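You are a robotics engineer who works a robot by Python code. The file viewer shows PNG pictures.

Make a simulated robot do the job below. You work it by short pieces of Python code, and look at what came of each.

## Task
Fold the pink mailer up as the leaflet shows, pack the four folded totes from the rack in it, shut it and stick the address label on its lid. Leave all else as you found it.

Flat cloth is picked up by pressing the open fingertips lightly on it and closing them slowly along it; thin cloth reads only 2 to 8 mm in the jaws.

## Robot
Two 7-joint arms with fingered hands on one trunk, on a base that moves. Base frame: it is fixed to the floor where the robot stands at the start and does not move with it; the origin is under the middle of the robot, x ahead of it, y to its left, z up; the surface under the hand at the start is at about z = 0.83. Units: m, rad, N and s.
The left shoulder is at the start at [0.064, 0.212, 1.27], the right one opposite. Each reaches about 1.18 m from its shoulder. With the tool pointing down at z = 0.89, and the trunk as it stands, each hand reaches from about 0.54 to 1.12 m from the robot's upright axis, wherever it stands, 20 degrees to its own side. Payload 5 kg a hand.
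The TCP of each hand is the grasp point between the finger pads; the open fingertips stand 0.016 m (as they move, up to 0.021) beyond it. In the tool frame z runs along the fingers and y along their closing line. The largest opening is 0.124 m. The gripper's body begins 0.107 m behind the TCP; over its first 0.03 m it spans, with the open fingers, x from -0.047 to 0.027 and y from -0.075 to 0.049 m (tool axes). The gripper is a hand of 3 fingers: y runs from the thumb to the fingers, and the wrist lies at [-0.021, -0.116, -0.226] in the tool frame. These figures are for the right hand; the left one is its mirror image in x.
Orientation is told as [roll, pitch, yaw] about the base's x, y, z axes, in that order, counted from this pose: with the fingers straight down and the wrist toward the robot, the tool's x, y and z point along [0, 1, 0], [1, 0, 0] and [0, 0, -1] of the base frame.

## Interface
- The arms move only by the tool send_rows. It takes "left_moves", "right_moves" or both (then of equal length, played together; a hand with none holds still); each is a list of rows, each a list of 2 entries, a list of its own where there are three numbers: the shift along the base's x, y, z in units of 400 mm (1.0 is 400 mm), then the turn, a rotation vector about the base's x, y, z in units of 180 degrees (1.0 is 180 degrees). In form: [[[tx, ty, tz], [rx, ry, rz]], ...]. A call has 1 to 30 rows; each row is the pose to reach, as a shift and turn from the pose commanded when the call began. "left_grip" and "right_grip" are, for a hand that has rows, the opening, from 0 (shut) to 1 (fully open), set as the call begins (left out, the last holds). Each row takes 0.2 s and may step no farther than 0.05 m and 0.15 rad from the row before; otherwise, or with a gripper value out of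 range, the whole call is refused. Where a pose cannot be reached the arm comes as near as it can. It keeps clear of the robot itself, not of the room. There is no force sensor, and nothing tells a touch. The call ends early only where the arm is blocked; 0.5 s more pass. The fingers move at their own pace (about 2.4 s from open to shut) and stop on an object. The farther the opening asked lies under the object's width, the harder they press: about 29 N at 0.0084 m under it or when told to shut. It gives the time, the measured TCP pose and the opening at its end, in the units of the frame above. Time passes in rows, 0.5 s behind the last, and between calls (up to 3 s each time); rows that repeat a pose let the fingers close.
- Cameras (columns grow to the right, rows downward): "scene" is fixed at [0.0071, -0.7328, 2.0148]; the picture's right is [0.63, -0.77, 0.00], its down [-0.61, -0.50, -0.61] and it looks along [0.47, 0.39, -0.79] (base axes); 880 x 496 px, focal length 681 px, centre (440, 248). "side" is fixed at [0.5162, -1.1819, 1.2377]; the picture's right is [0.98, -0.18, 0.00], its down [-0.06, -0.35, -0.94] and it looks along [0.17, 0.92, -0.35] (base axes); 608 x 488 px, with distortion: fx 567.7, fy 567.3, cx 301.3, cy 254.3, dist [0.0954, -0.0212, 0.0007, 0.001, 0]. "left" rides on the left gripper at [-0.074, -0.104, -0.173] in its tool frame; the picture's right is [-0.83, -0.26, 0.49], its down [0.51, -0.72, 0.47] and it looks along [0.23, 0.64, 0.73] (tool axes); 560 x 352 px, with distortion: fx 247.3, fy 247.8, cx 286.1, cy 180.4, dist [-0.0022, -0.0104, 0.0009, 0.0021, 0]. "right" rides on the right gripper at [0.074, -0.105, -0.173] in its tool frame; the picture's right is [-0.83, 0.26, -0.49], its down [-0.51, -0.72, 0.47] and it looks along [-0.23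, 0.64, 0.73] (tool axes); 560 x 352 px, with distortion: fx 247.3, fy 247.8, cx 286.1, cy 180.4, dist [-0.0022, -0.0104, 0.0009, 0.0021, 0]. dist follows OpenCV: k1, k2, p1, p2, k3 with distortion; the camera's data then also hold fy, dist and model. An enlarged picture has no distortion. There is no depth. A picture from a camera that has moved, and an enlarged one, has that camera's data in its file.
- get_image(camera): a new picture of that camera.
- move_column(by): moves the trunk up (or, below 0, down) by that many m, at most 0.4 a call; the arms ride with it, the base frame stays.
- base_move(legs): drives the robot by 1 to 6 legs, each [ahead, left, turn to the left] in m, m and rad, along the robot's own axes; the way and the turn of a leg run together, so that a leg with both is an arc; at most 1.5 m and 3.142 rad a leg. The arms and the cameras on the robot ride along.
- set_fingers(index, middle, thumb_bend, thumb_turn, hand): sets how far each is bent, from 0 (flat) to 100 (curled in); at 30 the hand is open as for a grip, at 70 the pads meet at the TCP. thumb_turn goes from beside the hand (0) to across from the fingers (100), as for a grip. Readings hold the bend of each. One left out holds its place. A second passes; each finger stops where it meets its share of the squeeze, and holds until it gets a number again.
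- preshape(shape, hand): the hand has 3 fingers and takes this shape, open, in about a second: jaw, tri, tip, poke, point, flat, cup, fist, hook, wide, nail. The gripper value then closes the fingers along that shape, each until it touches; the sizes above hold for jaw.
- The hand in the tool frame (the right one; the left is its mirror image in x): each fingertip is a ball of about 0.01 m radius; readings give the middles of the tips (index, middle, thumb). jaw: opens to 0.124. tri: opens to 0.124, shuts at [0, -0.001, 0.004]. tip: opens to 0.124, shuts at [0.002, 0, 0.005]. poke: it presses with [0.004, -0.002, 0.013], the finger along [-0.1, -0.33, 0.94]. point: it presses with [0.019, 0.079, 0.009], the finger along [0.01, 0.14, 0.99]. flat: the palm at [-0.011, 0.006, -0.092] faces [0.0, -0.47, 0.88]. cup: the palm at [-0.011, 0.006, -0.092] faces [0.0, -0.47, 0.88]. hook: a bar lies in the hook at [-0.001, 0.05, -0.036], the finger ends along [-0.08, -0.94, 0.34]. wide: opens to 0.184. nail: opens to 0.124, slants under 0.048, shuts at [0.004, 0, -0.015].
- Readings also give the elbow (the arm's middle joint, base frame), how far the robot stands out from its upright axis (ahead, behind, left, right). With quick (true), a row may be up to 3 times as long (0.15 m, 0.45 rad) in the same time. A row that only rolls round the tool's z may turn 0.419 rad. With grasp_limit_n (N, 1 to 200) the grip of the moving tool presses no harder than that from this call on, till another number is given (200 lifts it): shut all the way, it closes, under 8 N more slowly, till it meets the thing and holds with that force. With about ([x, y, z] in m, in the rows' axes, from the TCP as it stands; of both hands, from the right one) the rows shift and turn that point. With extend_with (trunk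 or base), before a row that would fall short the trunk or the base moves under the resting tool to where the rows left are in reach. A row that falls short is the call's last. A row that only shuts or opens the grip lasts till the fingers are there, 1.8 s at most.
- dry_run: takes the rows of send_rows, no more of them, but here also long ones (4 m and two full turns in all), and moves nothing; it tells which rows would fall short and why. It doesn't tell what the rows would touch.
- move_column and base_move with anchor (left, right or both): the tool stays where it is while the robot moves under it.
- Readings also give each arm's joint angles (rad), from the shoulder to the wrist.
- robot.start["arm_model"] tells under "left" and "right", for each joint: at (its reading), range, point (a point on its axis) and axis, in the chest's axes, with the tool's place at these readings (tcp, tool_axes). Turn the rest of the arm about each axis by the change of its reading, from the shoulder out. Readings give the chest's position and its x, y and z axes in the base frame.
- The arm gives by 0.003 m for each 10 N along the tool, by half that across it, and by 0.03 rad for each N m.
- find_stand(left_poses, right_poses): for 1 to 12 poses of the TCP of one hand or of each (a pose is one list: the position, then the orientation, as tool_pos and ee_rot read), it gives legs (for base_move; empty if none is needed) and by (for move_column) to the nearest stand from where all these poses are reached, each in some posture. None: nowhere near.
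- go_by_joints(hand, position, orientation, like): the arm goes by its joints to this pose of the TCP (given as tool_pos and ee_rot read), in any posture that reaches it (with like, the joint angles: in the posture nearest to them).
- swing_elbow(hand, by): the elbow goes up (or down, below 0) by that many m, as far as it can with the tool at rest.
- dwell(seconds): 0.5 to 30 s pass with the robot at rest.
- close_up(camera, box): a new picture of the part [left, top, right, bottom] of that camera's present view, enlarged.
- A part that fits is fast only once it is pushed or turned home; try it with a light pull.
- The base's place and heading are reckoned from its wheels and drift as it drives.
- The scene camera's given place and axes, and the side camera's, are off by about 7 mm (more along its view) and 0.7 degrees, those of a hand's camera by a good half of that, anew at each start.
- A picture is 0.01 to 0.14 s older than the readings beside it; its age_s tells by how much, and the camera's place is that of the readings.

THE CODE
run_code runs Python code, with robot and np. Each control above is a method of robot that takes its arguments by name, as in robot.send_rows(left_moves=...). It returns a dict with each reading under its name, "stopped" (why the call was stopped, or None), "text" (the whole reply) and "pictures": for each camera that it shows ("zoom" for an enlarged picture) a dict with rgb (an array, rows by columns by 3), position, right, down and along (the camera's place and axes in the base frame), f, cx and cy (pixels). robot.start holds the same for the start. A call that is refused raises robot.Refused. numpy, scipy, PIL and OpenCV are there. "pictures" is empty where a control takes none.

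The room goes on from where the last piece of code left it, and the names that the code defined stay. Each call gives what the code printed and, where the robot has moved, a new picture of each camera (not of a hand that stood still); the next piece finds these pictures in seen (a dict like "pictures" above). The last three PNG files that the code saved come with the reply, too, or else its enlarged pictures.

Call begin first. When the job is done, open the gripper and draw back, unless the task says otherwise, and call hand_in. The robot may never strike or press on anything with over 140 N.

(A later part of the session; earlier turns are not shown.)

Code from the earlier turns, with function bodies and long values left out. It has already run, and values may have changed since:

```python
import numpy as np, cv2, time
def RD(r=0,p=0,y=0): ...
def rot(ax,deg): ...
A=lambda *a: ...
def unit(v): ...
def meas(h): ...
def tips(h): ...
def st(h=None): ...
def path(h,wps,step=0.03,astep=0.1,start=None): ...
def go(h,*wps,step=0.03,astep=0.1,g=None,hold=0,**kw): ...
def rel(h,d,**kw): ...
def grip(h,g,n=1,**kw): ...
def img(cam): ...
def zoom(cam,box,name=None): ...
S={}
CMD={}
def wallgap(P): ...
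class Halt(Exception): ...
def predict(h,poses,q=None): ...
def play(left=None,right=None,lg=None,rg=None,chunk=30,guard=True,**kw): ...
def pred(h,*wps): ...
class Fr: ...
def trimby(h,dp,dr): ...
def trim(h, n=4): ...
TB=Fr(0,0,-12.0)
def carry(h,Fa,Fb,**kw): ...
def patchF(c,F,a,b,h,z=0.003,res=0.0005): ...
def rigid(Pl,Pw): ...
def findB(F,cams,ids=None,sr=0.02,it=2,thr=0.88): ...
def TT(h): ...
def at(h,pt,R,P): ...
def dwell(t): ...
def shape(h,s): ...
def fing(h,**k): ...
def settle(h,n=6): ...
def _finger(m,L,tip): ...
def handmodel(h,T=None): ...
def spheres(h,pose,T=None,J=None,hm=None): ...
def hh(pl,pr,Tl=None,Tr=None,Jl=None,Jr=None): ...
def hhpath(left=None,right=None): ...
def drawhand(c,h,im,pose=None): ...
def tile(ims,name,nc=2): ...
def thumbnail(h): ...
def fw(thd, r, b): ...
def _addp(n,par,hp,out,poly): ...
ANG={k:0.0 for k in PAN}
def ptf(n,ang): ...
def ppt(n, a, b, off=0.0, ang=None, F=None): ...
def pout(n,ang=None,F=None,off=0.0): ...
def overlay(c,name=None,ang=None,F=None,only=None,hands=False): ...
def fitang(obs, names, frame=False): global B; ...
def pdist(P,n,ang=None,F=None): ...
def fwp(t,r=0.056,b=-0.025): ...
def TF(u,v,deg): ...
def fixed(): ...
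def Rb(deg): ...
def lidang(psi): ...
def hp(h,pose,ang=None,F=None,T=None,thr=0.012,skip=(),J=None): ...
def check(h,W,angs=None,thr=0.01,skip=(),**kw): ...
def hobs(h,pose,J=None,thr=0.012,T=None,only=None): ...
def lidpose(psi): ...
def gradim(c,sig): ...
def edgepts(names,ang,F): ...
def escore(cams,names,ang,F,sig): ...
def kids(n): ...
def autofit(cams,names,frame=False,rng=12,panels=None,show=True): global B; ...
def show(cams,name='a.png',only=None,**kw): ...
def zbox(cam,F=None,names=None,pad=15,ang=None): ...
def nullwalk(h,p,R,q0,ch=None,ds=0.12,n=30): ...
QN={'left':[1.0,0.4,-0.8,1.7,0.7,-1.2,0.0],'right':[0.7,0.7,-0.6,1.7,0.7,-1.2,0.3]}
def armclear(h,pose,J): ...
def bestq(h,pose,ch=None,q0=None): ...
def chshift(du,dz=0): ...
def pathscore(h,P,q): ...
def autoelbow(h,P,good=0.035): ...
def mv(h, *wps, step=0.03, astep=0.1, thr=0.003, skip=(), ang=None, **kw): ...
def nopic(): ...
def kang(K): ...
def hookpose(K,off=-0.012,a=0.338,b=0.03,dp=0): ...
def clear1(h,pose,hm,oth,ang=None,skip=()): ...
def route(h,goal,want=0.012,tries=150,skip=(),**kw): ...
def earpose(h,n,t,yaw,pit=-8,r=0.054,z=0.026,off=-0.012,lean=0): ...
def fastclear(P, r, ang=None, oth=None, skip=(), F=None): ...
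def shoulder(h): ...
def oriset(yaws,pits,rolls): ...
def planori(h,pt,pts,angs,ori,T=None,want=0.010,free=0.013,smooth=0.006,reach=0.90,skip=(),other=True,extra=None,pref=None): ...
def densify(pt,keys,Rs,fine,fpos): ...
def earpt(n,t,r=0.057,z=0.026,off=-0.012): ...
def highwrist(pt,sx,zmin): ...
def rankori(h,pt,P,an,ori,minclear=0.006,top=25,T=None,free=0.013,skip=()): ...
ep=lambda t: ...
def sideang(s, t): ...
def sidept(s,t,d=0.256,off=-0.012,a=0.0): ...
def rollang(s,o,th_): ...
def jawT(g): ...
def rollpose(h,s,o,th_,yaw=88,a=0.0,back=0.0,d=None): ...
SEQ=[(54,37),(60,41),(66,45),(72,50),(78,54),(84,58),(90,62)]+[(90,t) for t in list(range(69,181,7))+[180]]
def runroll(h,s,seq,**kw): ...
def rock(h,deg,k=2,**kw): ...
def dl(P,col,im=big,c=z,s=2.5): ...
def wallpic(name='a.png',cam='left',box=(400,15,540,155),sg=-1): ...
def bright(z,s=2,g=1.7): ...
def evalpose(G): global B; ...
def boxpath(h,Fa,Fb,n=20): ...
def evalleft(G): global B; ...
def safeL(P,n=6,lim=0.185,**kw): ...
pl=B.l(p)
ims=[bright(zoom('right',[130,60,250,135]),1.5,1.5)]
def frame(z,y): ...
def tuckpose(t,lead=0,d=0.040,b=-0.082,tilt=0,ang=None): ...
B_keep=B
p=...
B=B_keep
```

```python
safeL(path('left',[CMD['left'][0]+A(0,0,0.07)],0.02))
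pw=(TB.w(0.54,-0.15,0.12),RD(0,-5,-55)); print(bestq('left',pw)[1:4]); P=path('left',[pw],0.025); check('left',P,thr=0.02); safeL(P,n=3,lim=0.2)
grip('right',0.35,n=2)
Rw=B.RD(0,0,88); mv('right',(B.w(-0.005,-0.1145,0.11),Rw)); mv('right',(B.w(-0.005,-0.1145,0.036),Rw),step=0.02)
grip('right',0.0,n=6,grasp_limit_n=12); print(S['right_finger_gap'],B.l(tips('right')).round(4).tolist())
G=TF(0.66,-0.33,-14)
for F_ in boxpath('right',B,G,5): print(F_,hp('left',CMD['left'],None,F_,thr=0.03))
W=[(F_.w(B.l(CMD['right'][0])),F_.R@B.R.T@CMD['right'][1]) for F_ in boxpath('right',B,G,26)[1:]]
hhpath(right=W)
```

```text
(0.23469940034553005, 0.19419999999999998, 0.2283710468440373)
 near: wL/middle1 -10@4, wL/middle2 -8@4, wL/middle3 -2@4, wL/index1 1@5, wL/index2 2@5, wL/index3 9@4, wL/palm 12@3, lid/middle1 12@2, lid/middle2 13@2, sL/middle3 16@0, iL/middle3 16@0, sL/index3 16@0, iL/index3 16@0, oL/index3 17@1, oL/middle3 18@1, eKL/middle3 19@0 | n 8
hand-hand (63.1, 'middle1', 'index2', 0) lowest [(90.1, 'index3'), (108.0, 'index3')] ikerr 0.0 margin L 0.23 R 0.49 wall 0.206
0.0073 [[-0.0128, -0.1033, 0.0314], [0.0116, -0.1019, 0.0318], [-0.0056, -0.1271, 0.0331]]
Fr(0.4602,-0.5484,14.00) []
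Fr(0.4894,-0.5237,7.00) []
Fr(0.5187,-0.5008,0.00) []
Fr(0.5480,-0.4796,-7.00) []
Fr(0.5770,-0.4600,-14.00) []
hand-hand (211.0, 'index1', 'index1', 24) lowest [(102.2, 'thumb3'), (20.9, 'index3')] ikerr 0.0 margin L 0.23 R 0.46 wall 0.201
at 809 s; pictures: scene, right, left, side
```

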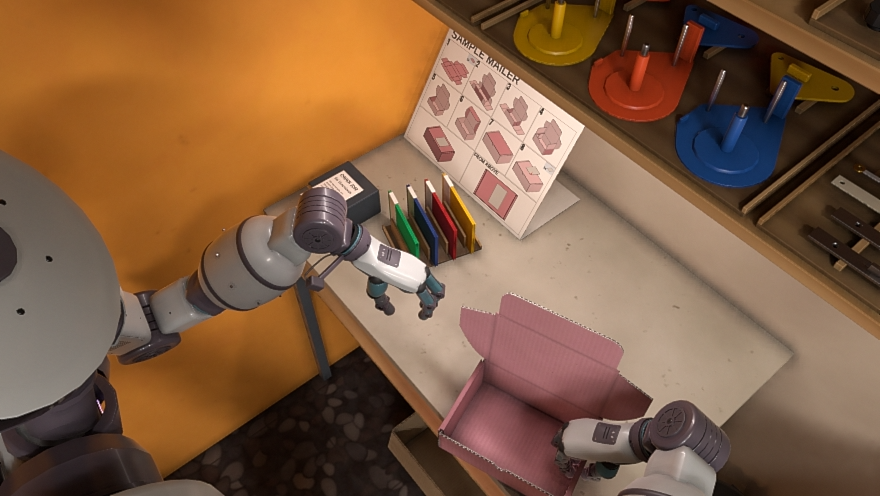

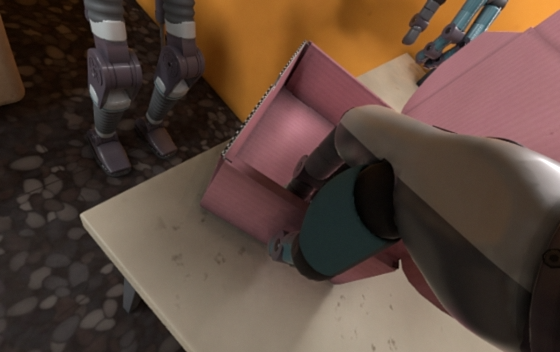

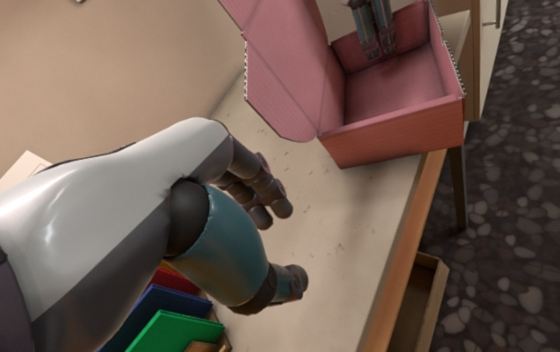

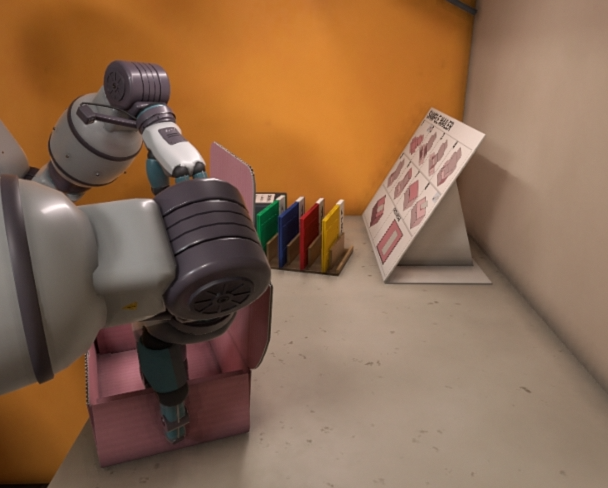

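```python
B=Fr(B.o[0]+0.009,B.o[1],B.deg-5)
cams=[zbox('scene'),dict(img('left')),dict(img('right')),zbox('side')]
autofit(cams,['F','K','lid','wL'],frame=True,rng=0)
G=TF(0.66,-0.33,-14)
W=[(F_.w(B.l(CMD['right'][0])),F_.R@B.R.T@CMD['right'][1]) for F_ in boxpath('right',B,G,24)[1:]]
assert hhpath(right=W)>20
play(right=W); B=G; grip('right',0.35,n=4)
cams=[zbox('scene'),dict(img('left')),dict(img('right')),zbox('side')]
autofit(cams,['F','K','lid','wL','wR','tuck'],frame=True,rng=0); show(cams[:2])
def chk(h,P,angs=None,thr=0.003,skip=(),ok=()):
    o=predict(h,P); oth='left' if h=='right' else 'right'; Jo=predict(oth,[CMD[oth]])[0][3]
    for i in range(len(P)):
        bad=[x for x in hp(h,P[i],angs[i] if angs else None,thr=thr,skip=skip,J=o[i][3])+hobs(h,P[i],o[i][3],thr=thr) if x[0] not in skip and x[1] not in ok]
        d=hh(P[i],CMD[oth],None,None,o[i][3],Jo) if h=='left' else hh(CMD[oth],P[i],None,None,Jo,o[i][3])
        if d[0]<8: bad.append(d)
        if o[i][1]>0.004: bad.append(('ik',o[i][1]))
        if bad: raise Halt('%s row %d of %d: %s'%(h,i,len(P),bad))
    return P
```

```text
{'F': 88.5, 'K': 83.5, 'lid': 2.5, 'wL': 0.0} Fr(0.4667,-0.5449,10.00) uv [ 0.5698 -0.4359]
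hand-hand (213.5, 'index1', 'index1', 22) lowest [(102.2, 'thumb3'), (20.9, 'index3')] ikerr 0.0 margin L 0.23 R 0.46 wall 0.201
{'F': 88.5, 'K': 83.5, 'lid': 2.5, 'wL': 0.0, 'wR': 3.5, 'tuck': 1.5} Fr(0.5655,-0.4585,-8.25) uv [ 0.6484 -0.3309]
at 816 s; pictures: scene, right, side, a.png
```

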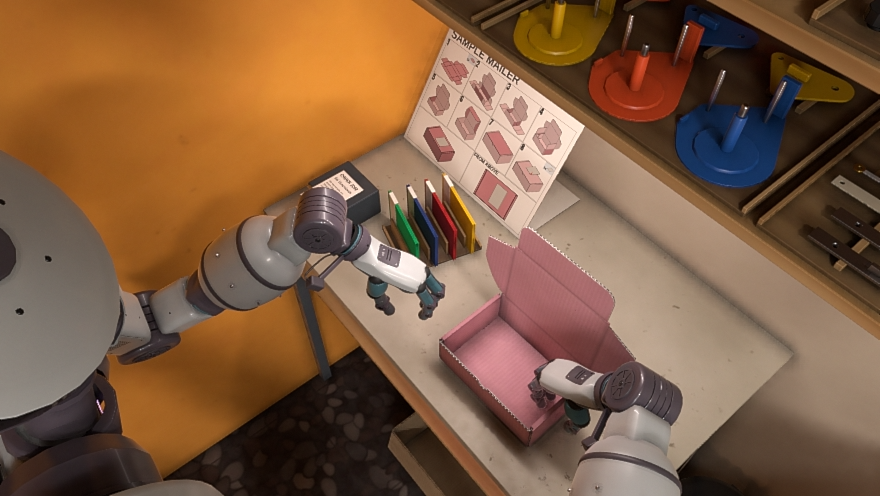

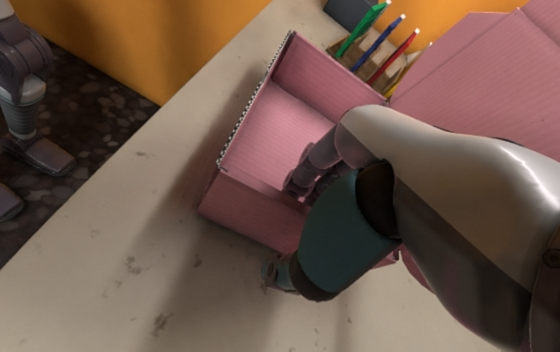

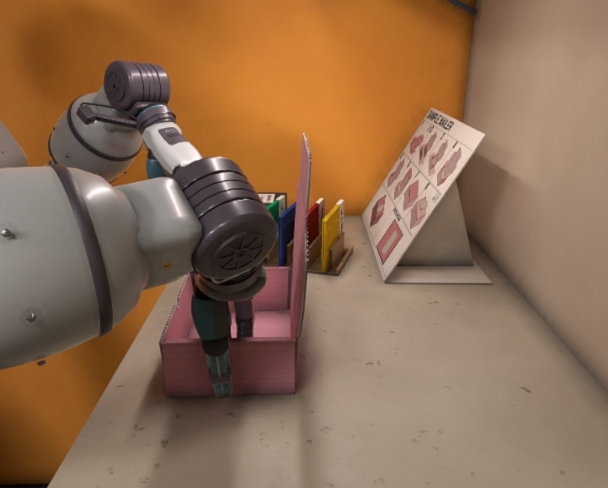

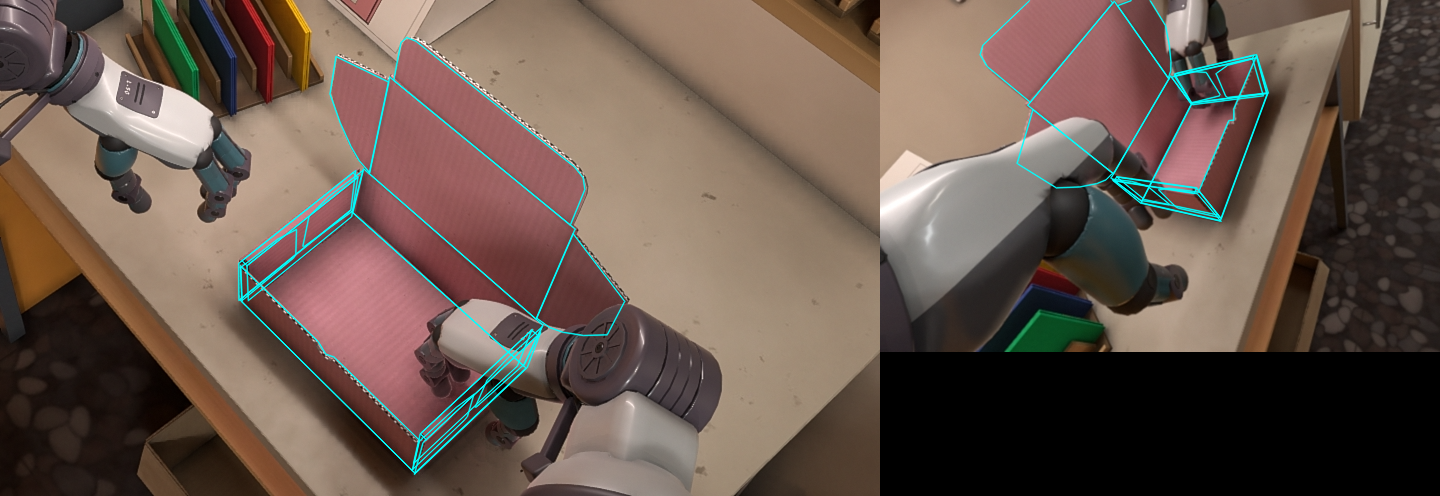

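```python
ANG.update(wR=0,tuck=0)
for tilt in(-40,-25,0):
    out=[]
    for t,l in((0,0),(30,15),(60,15),(95,10)):
        p=tuckpose(t,l,tilt=tilt); b=bestq('right',p); out.append((t,np.round(b[1:3],2).tolist() if b else None,B.l(p[0]+p[1]@A(-0.021,-0.116,-0.226)).round(2).tolist(),hp('right',p,{'tuck':t},T=jawT(0.03),thr=0.012,skip=('tuck',))))
    print(tilt,out)
TL=jawT(0.8)*A(-1,1,1)
for a,b,y in[(-0.012,0.03,-40),(-0.012,0.02,-55),(-0.015,0.02,-70)]:
    po=(B.w(a,b,0.0135),B.RD(0,-0.5,y)); print((a,b,y),hp('left',po,{'tuck':95},T=TL,thr=0.015,skip=('base',)),np.round(bestq('left',po)[1:4],2),[hh(po,tuckpose(t,10,tilt=-25),TL,jawT(0.03)) for t in(0,95)],B.l(po[0]+TL@po[1].T)[:,:2].round(3).tolist())
```

```text
-40 [(0, [0.81, 0.08], [-0.01, -0.27, 0.4], []), (30, [0.66, 0.13], [-0.1, -0.27, 0.28], []), (60, [0.36, 0.08], [-0.1, -0.27, 0.18], []), (95, [0.86, 0.03], [-0.05, -0.27, 0.08], [])]
-25 [(0, [0.86, 0.13], [-0.01, -0.3, 0.35], []), (30, [0.82, 0.12], [-0.06, -0.3, 0.24], []), (60, [0.27, 0.06], [-0.05, -0.3, 0.16], []), (95, [0.13, 0.02], [-0.0, -0.3, 0.09], [])]
0 [(0, [0.95, 0.14], [-0.02, -0.31, 0.25], []), (30, [0.29, 0.08], [0.0, -0.31, 0.17], []), (60, [0.19, 0.05], [0.04, -0.31, 0.13], []), (95, [0.2, 0.05], [0.09, -0.31, 0.11], [])]
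(-0.012, 0.03, -40) [('F', 'thumb3', 5.4), ('F', 'thumb2', 7.6), ('F', 'thumb1', 9.6), ('K', 'middle1', 11.7), ('K', 'middle2', 12.0), ('K', 'middle3', 13.5)] [0.63 0.11 0.25] [(154.3, 'palm', 'thumb3'), (102.4, 'palm', 'thumb3')] [[0.028, -0.014], [0.044, 0.004], [-0.059, 0.069]]
(-0.012, 0.02, -55) [] [0.69 0.1  0.26] [(149.3, 'palm', 'thumb3'), (97.7, 'palm', 'thumb3')] [[0.015, -0.033], [0.035, -0.019], [-0.047, 0.07]]
(-0.015, 0.02, -70) [('tuck', 'wrist', 13.3)] [0.53 0.09 0.34] [(148.2, 'palm', 'thumb3'), (95.8, 'palm', 'thumb3')] [[-0.002, -0.038], [0.02, -0.03], [-0.036, 0.077]]
at 816 s; pictures: none, as the robot has not moved
```

```python
go('right',*chk('right',path('right',[CMD['right'][0]+A(0,0,0.075)],0.025),thr=0.001))
grip('left',0.8,n=2)
Rp=B.RD(0,-0.5,-55); route('left',(B.w(-0.012,0.02,0.11),Rp)); print('wall',wallgap(S['left_elbow'])); trim('left',2)
mv('left',(B.w(-0.012,0.02,0.028),Rp),step=0.02); go('left',B.w(-0.012,0.02,0.0135),step=0.004); st('left')
tl=[0,0,0,4,8,14,20,28,36,44,52,60,68,76,84,90,96]; ld=[0,4,8,10,12,12,12,12,12,10,8,5,2,0,-4,-6,-8]
for tilt in(0,-15,-30):
    Wt=[tuckpose(t,l,tilt=tilt) for t,l in zip(tl,ld)]
    best=None
    for q,m,J in nullwalk('right',*Wt[0],QN['right']):
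        s,inf=pathscore('right',Wt,q)
        if best is None or s>best[0]: best=(s,inf,q,J[3])
    print(tilt,best)
```

```text
Traceback (most recent call last):
  File "code154", line 4, in <module>
    Rp=B.RD(0,-0.5,-55); route('left',(B.w(-0.012,0.02,0.11),Rp)); print('wall',wallgap(S['left_elbow'])); trim('left',2)
                         ~~~~~^^^^^^^^^^^^^^^^^^^^^^^^^^^^^^^^^^^
Halt: goal not clear -0.012 [] []
at 819 s; pictures: scene, right, left, side
```

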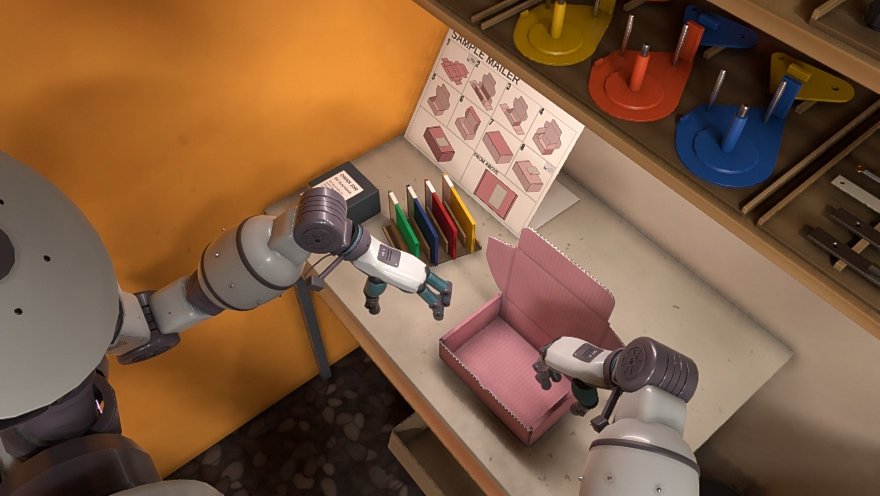

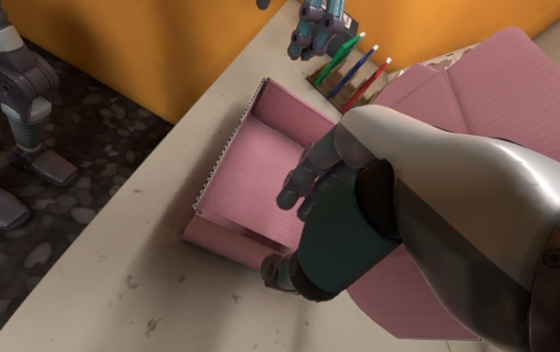

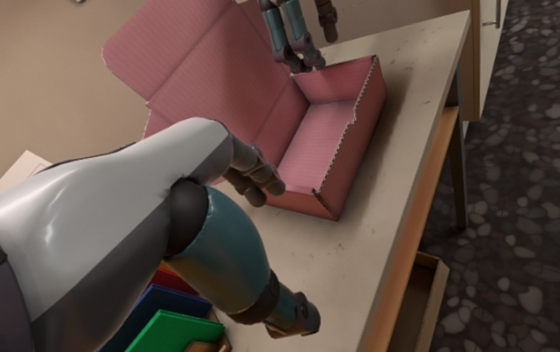

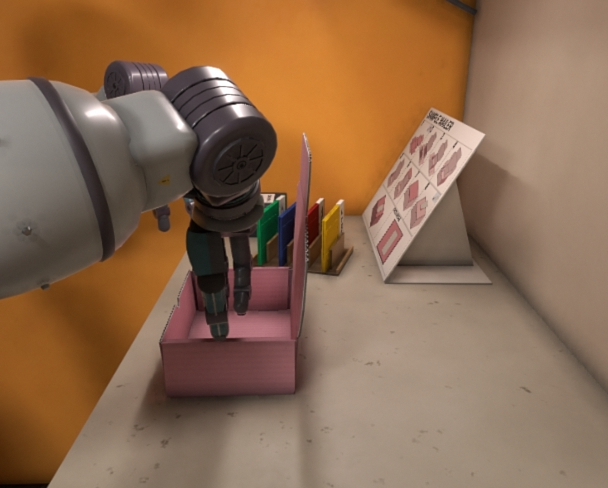

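```python
tl=[0,0,0,4,8,14,20,28,36,44,52,60,68,76,84,90,96]; ld=[0,4,8,10,12,12,12,12,12,10,8,5,2,0,-4,-6,-8]
for tilt in(0,-15,-30):
    Wt=[tuckpose(t,l,tilt=tilt) for t,l in zip(tl,ld)]
    best=None
    for q,m,J in nullwalk('right',*Wt[0],QN['right']):
        s,inf=pathscore('right',Wt,q)
        if best is None or s>best[0]: best=(s,inf,q,J[3])
    print(tilt,best)
    p0=tuckpose(0,0,b=-0.15,tilt=tilt); pred('right',p0,*Wt)
```

```text
0 (np.float64(0.034488337674496786), (np.float64(0.0), 0.16, 0.034, 9.0), array([ 1.0478,  0.8523, -0.9702,  1.5621,  2.6537, -0.4807,  0.0362]), array([ 0.0715, -0.8642,  1.1171]))
right max err 0.0000 min margin 0.37 min wall 0.928 min table 0.096 q [ 0.83  0.21 -0.08  1.02  2.44 -1.63 -1.39] elb [ 0.162 -0.636  0.964]
-15 (np.float64(0.03207911869778221), (np.float64(0.0), 0.13, 0.032, 9.0), array([ 1.4145,  0.9514, -1.4042,  1.6188,  2.6275, -0.3761,  0.0803]), array([ 0.0931, -0.8994,  1.2219]))
right max err 0.0000 min margin 0.50 min wall 0.922 min table 0.082 q [ 0.67  0.2   0.    1.27  2.36 -1.38 -1.45] elb [ 0.105 -0.617  0.925]
-30 (np.float64(0.02720385267896171), (np.float64(0.0), 0.18, 0.026, 9.0), array([ 1.8997,  0.9232, -1.9692,  1.6709,  2.6816, -0.263 ,  0.0851]), array([ 0.127 , -0.9009,  1.348 ]))
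right max err 0.0000 min margin 0.57 min wall 0.907 min table 0.081 q [ 0.54  0.16  0.05  1.47  2.29 -1.14 -1.53] elb [ 0.054 -0.589  0.898]
at 819 s; pictures: none, as the robot has not moved
```

```python
TILT=-10
route('right',tuckpose(0,0,b=-0.15,tilt=TILT)); trim('right',2)
Rp=B.RD(0,-0.5,-55); route('left',(B.w(-0.012,0.02,0.11),Rp)); print('wall',wallgap(S['left_elbow'])); trim('left',2)
mv('left',(B.w(-0.012,0.02,0.028),Rp),step=0.02); go('left',B.w(-0.012,0.02,0.0135),step=0.004); st()
cams=[zbox('scene'),dict(img('left')),dict(img('right')),zbox('side')]
autofit(cams,['F','K','lid','tuck'],frame=True,rng=0); show(cams[1:3],hands=False)
```

```text
route right vias 1
trim right [-0.4  0.2  0. ] [-0.04  0.25  0.35]
route left vias 0
wall 0.32174
trim left [ 0.1 -1.  -0.4] [0.16 0.28 0.11]
left pos [ 0.557  -0.4361  0.8477] rpy [ -0.1  -0.7 -63.3] gap 0.0999 err mm [0.5 0.9 4.7] deg [-0.2  0.  -0. ] bend [38.0, 38.0, 37.0, 99.0]
   q [0.618, 0.227, -0.476, 1.826, 0.557, -1.381, -0.241] elb [0.239, -0.0212, 0.9109] tips [[0.576, -0.4925, 0.8427], [0.5967, -0.4819, 0.8446], [0.5297, -0.3818, 0.8432]]
right pos [ 0.6393 -0.6237  1.0939] rpy [79.8  4.2 -7.9] gap 0.042 err mm [-0.4  0.4  0.2] deg [-0.1  0.   0. ] bend [56.0, 56.0, 57.0, 100.0]
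   q [0.908, 0.798, -0.6, 1.52, 2.094, -0.756, 0.37] elb [0.0564, -0.8489, 1.0804] tips [[0.6717, -0.6225, 1.099], [0.6686, -0.6253, 1.0754], [0.6079, -0.6166, 1.0959]]
{'F': 87.0, 'K': 83.5, 'lid': 2.5, 'tuck': 2.0} Fr(0.5660,-0.4600,-8.50) uv [ 0.6492 -0.3323]
at 830 s; pictures: scene, right, left, side, a.png
```

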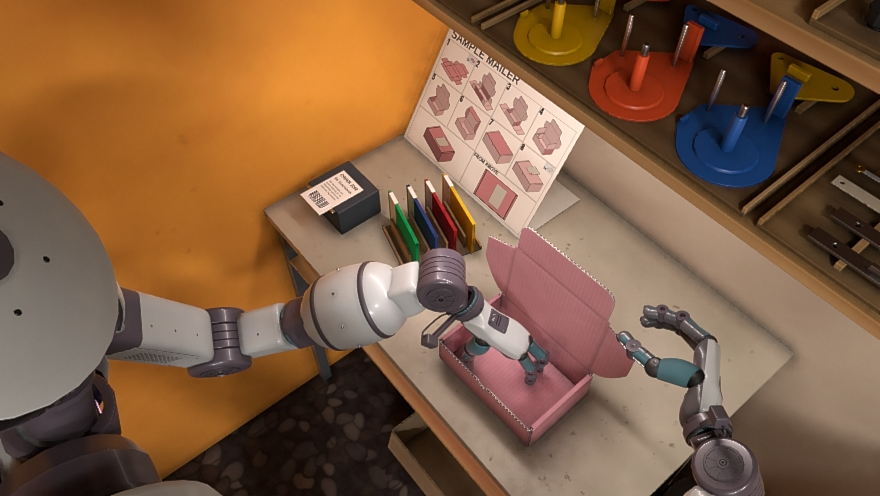

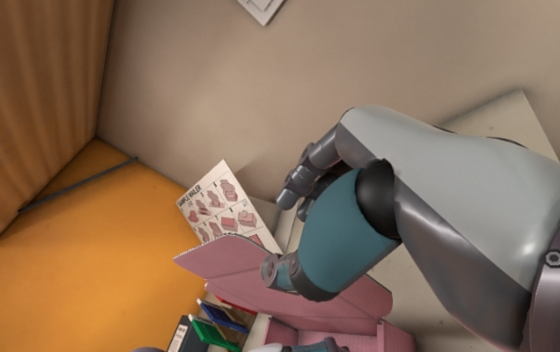

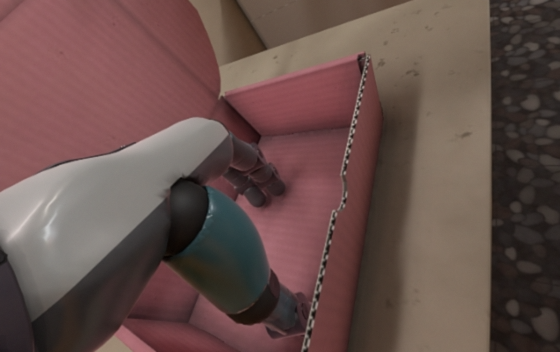

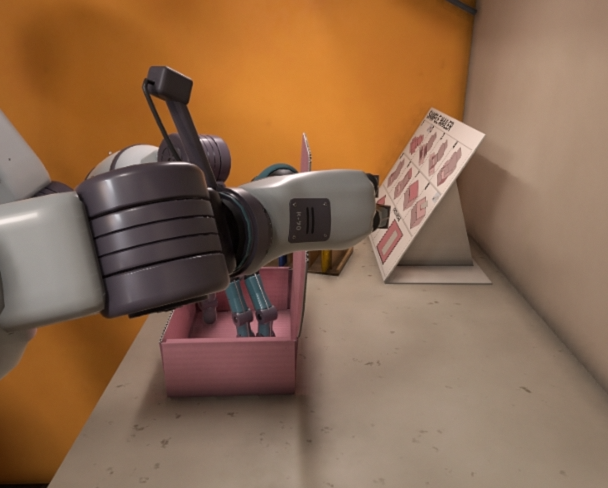

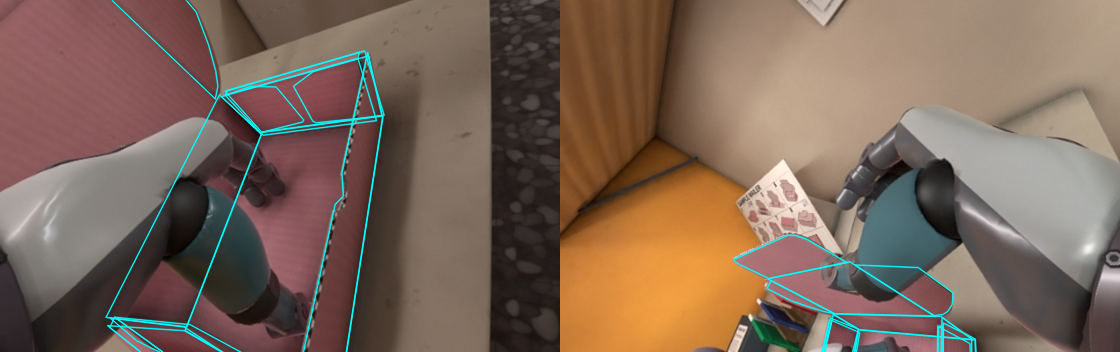

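```python
ANG.update(K=85.5,lid=0.8,tuck=0)
go('right',*chk('right',path('right',[tuckpose(0,0,tilt=TILT)],0.015),thr=0.002))
grip('right',0.0,n=6,grasp_limit_n=24); print(S['right_finger_gap'],B.l(tips('right')).round(4).tolist())
Wt=[tuckpose(t,l,tilt=TILT) for t,l in zip(tl,ld)]
go('right',*Wt[1:9],step=0.006,astep=0.06); st('right'); print(S['right_finger_gap'],B.l(tips('right')).round(4).tolist())
ANG.update(tuck=36)
cams=[zbox('scene',names=['lid','tuck','wL','wR','K']),dict(img('right')),dict(img('left'))]
autofit(cams,['lid','tuck'],rng=15); show(cams[:2],only=['lid','tuck','wL','wR','K'])
```

```text
0.0 [[0.1026, -0.0798, 0.2692], [0.1016, -0.083, 0.247], [0.0844, -0.0818, 0.2625]]
right pos [ 0.6193 -0.5547  1.0912] rpy [ 80.2 -44.5  -9.1] gap 0.0 err mm [-0.6 -0.3  4.3] deg [ 0.1 -0.2 -0.5] bend [69.0, 72.0, 69.0, 100.0]
   q [0.648, 0.396, -0.18, 1.51, 2.244, -0.904, -0.667] elb [0.062, -0.6939, 0.9418] tips [[0.6261, -0.5512, 1.1003], [0.633, -0.5553, 1.0813], [0.6116, -0.5512, 1.0866]]
0.0 [[0.073, -0.0813, 0.2708], [0.0804, -0.0843, 0.2518], [0.0586, -0.0834, 0.2571]]
{'lid': 5.8, 'tuck': 14.0} Fr(0.5660,-0.4600,-8.50) uv [ 0.6492 -0.3323]
at 840 s; pictures: scene, right, side, a.png
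```

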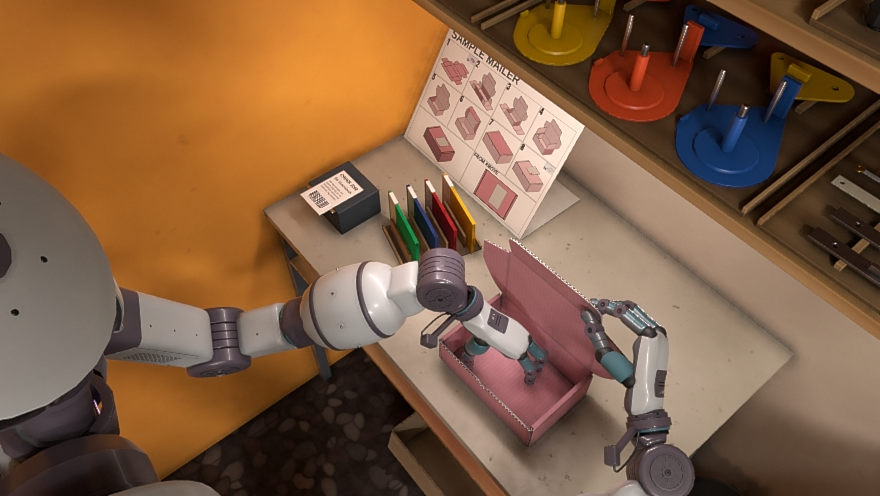

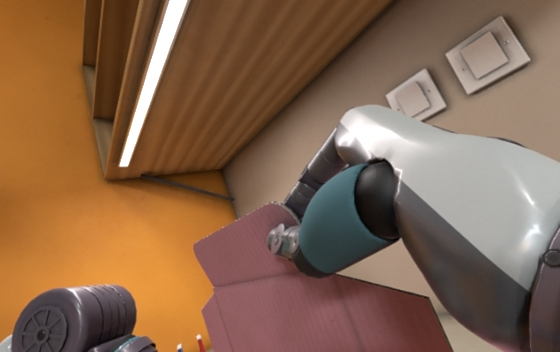

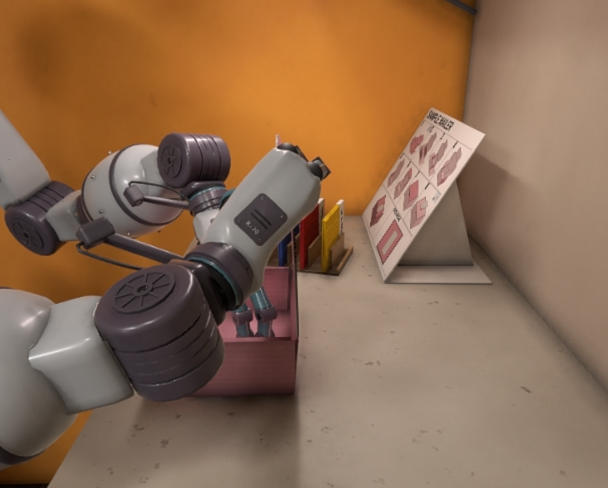

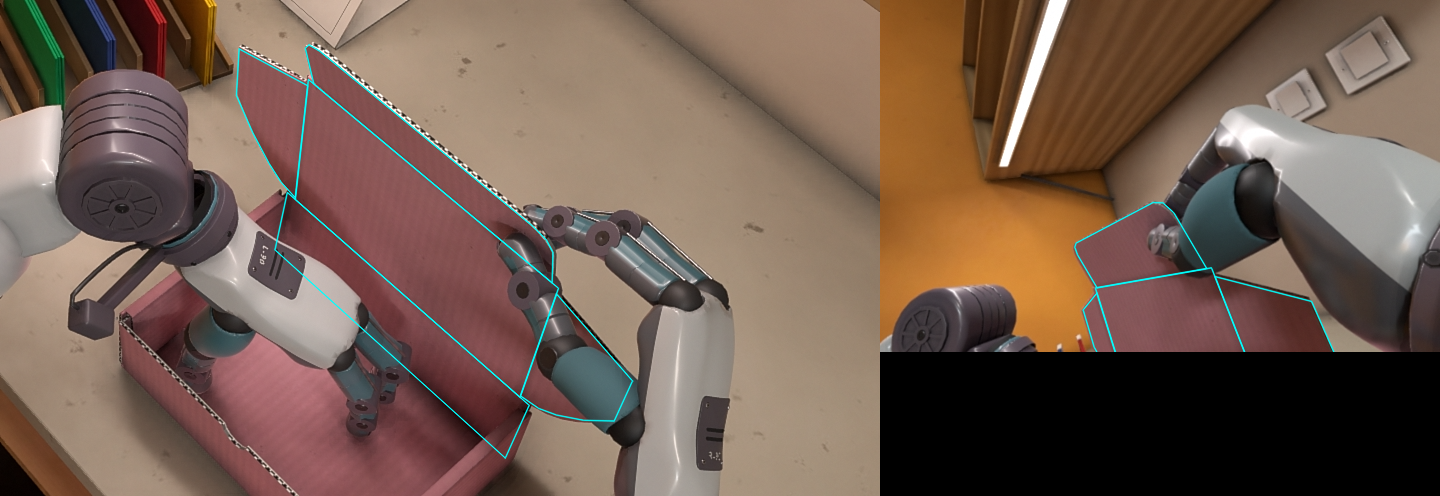

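```python
for i in (9,10,11):
    go('right',Wt[i],step=0.004,astep=0.05); p,R=meas('right'); print(tl[i],((p-CMD['right'][0])*1000).round(1),S['right_finger_gap'],B.l(tips('right')).round(3).tolist())
    if np.linalg.norm(p-CMD['right'][0])>0.008: break
ANG.update(tuck=45,lid=5)
cams=[zbox('scene',names=['lid','tuck','wL','wR','K']),dict(img('right')),dict(img('left'))]
autofit(cams,['lid','tuck'],rng=20); show(cams[:2],only=['lid','tuck','wL','wR','K'])
```

```text
44 [-0.9  1.5  3.9] 0.0 [[0.066, -0.079, 0.268], [0.076, -0.083, 0.249], [0.055, -0.082, 0.252]]
52 [0.6 0.7 4.9] 0.0 [[0.062, -0.079, 0.266], [0.074, -0.083, 0.249], [0.054, -0.083, 0.248]]
60 [1.6 0.6 0.8] 0.0 [[0.053, -0.079, 0.258], [0.073, -0.082, 0.244], [0.052, -0.082, 0.236]]
{'lid': 2.0, 'tuck': 57.0} Fr(0.5660,-0.4600,-8.50) uv [ 0.6492 -0.3323]
at 843 s; pictures: scene, right, side, a.png
```

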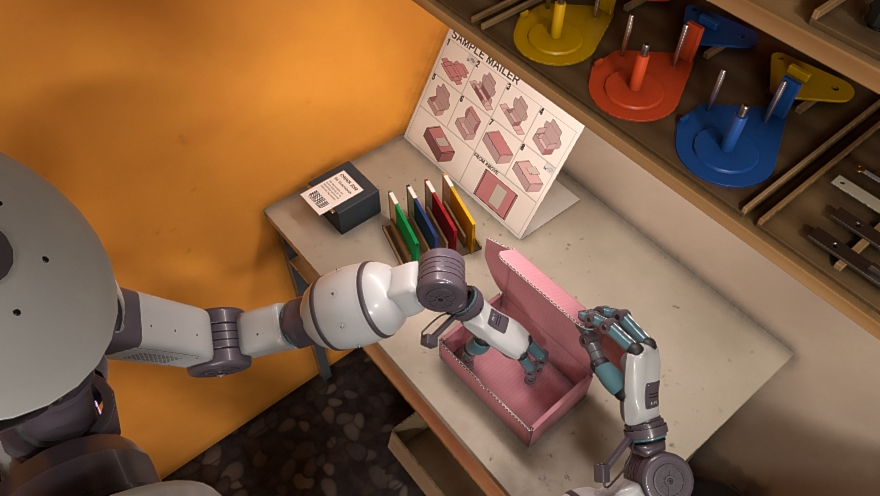

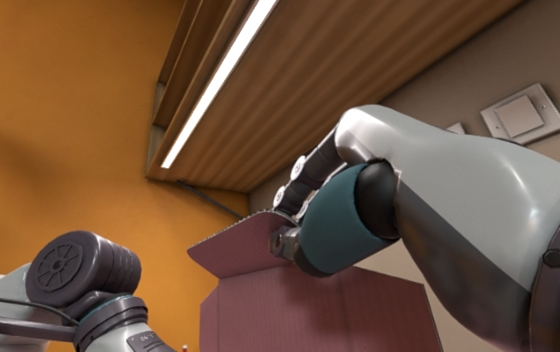

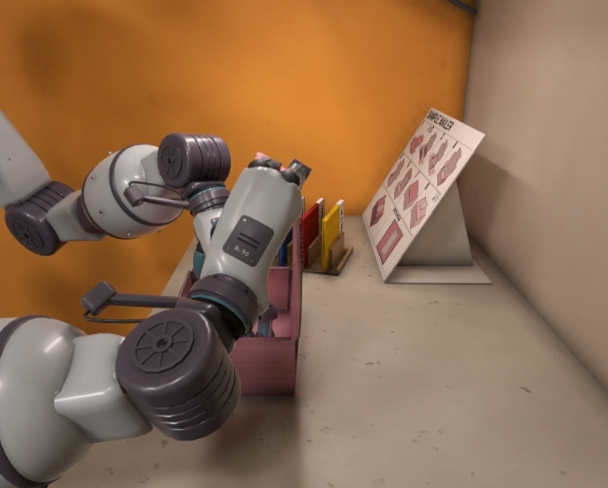

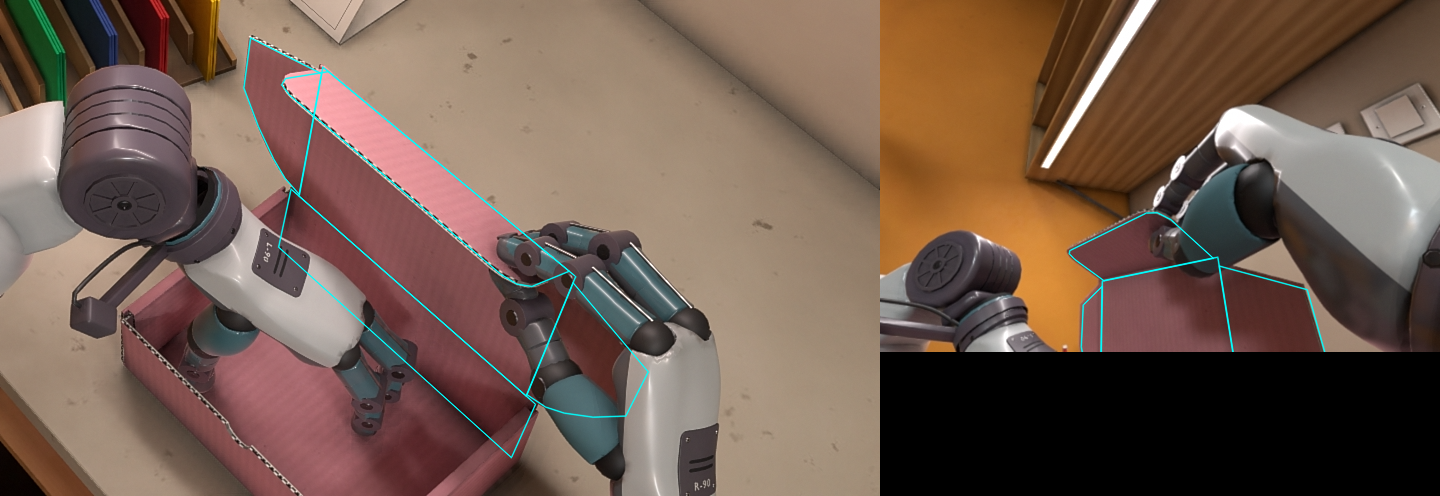

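```python
ANG.update(lid=0.8)
rest=Wt[12:]; check('right',rest,[{'tuck':t} for t in tl[12:]],thr=0.03,skip=('tuck',))
chk('right',rest,[{'tuck':t} for t in tl[12:]],thr=0.004,skip=('tuck',))
for i in range(12,17):
    go('right',Wt[i],step=0.004,astep=0.05); p,R=meas('right'); J=predict('right',[CMD['right']])[0][3]; print(tl[i],((p-CMD['right'][0])*1000).round(1),'arm clear',armclear('right',CMD['right'],J))
ANG.update(tuck=92,lid=2)
cams=[zbox('scene',names=['lid','tuck','wL','wR','K']),dict(img('right')),dict(img('left'))]
autofit(cams,['lid','tuck'],rng=12); show(cams[:2],only=['lid','tuck','wL','wR','K'])
```

```text
near: lid/middle3 16@4, lid/middle2 20@4, table/forearm 21@4, wR/middle3 25@4, wR/middle2 26@4 | n 5
hand-hand (98.5, 'palm', 'thumb3', 4) lowest [(-1.9, 'middle3'), (48.8, 'wrist')] ikerr 0.0 margin L 0.63 R 0.48 wall 0.315
68 [-1.2  1.5  3.7] arm clear 0.0404
76 [0.5 1.  3.5] arm clear 0.032799999999999996
84 [0.5 2.  2.9] arm clear 0.027600000000000003
90 [0.4 1.5 3.6] arm clear 0.024300000000000002
96 [0.5 2.3 4. ] arm clear 0.0209
{'lid': 0.4, 'tuck': 94.2} Fr(0.5660,-0.4600,-8.50) uv [ 0.6492 -0.3323]
at 847 s; pictures: scene, right, side, a.png
```

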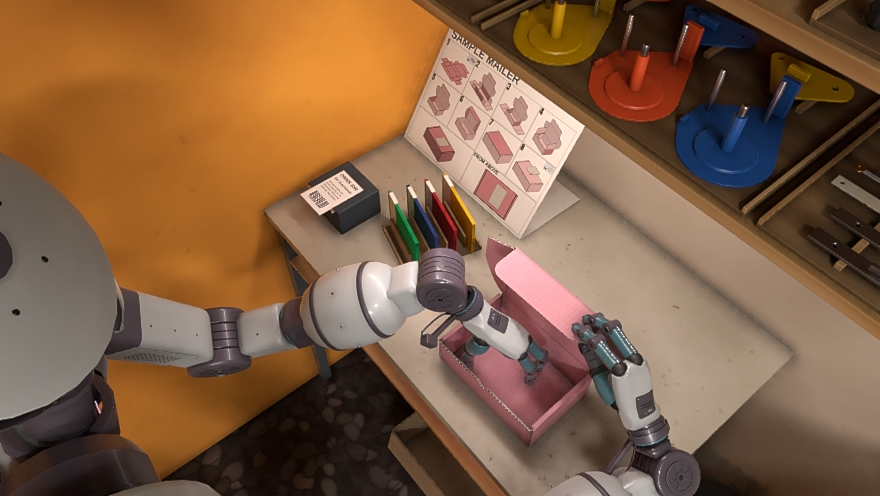

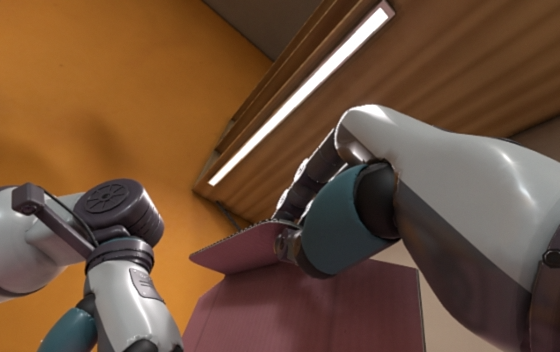

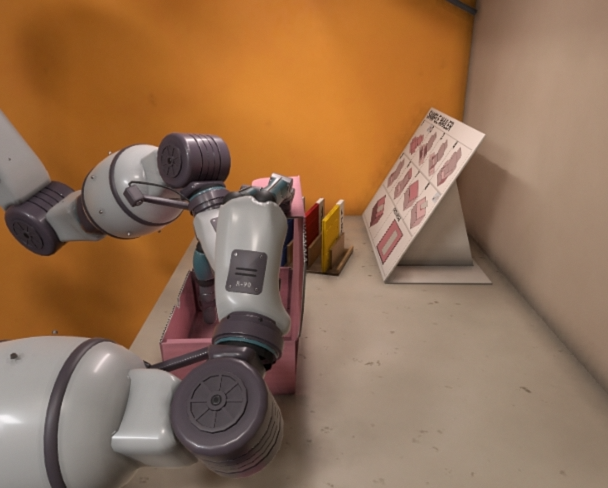

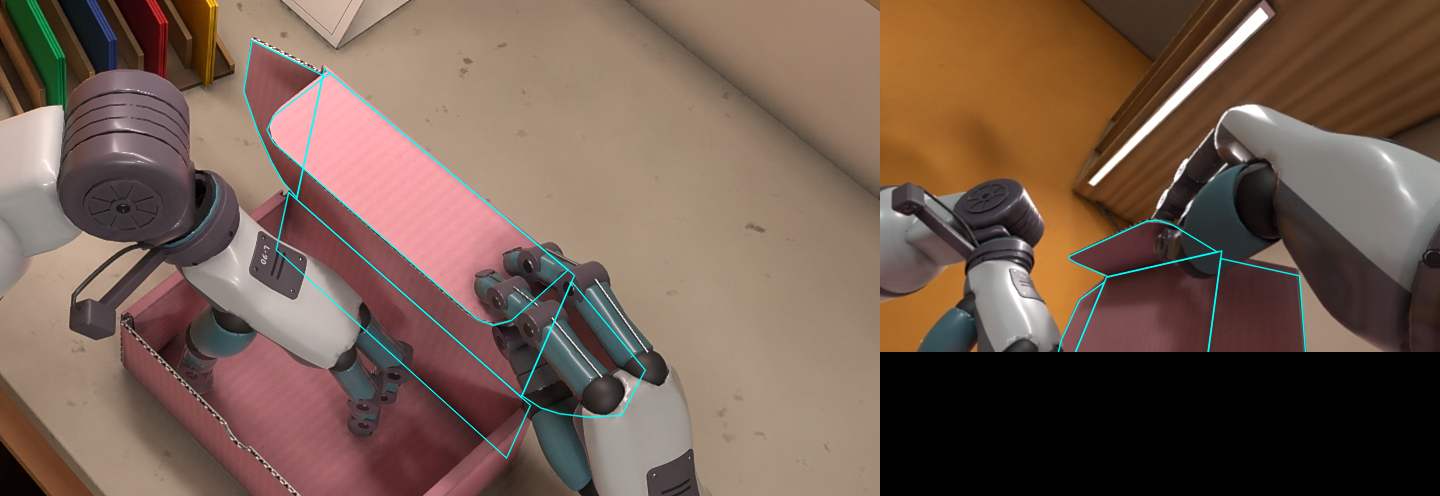

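```python
for t in (85,75,65,58):
    go('right',tuckpose(t,0,tilt=TILT),step=0.004,astep=0.05); p,R=meas('right'); print(t,((p-CMD['right'][0])*1000).round(1))
grip('right',0.3,n=4); p,R=meas('right'); print('open',((p-CMD['right'][0])*1000).round(1))
ANG.update(tuck=56)
go('right',*chk('right',path('right',[tuckpose(58,0,b=-0.15,tilt=TILT)],0.015),thr=0.001,skip=('tuck',)))
cams=[zbox('scene',names=['lid','tuck','wL','wR','K']),dict(img('right')),dict(img('left'))]
autofit(cams,['lid','tuck'],rng=12); show(cams[:2],only=['lid','tuck','wL','wR','K'])
```

```text
85 [1.2 1.5 2.2]
75 [0.4 0.6 1.7]
65 [-0.2  1.6  1.4]
58 [1.2 0.7 2. ]
open [ 1.8 -0.6 -0.7]
{'lid': -0.6, 'tuck': 63.6} Fr(0.5660,-0.4600,-8.50) uv [ 0.6492 -0.3323]
at 855 s; pictures: scene, right, side, a.png
```

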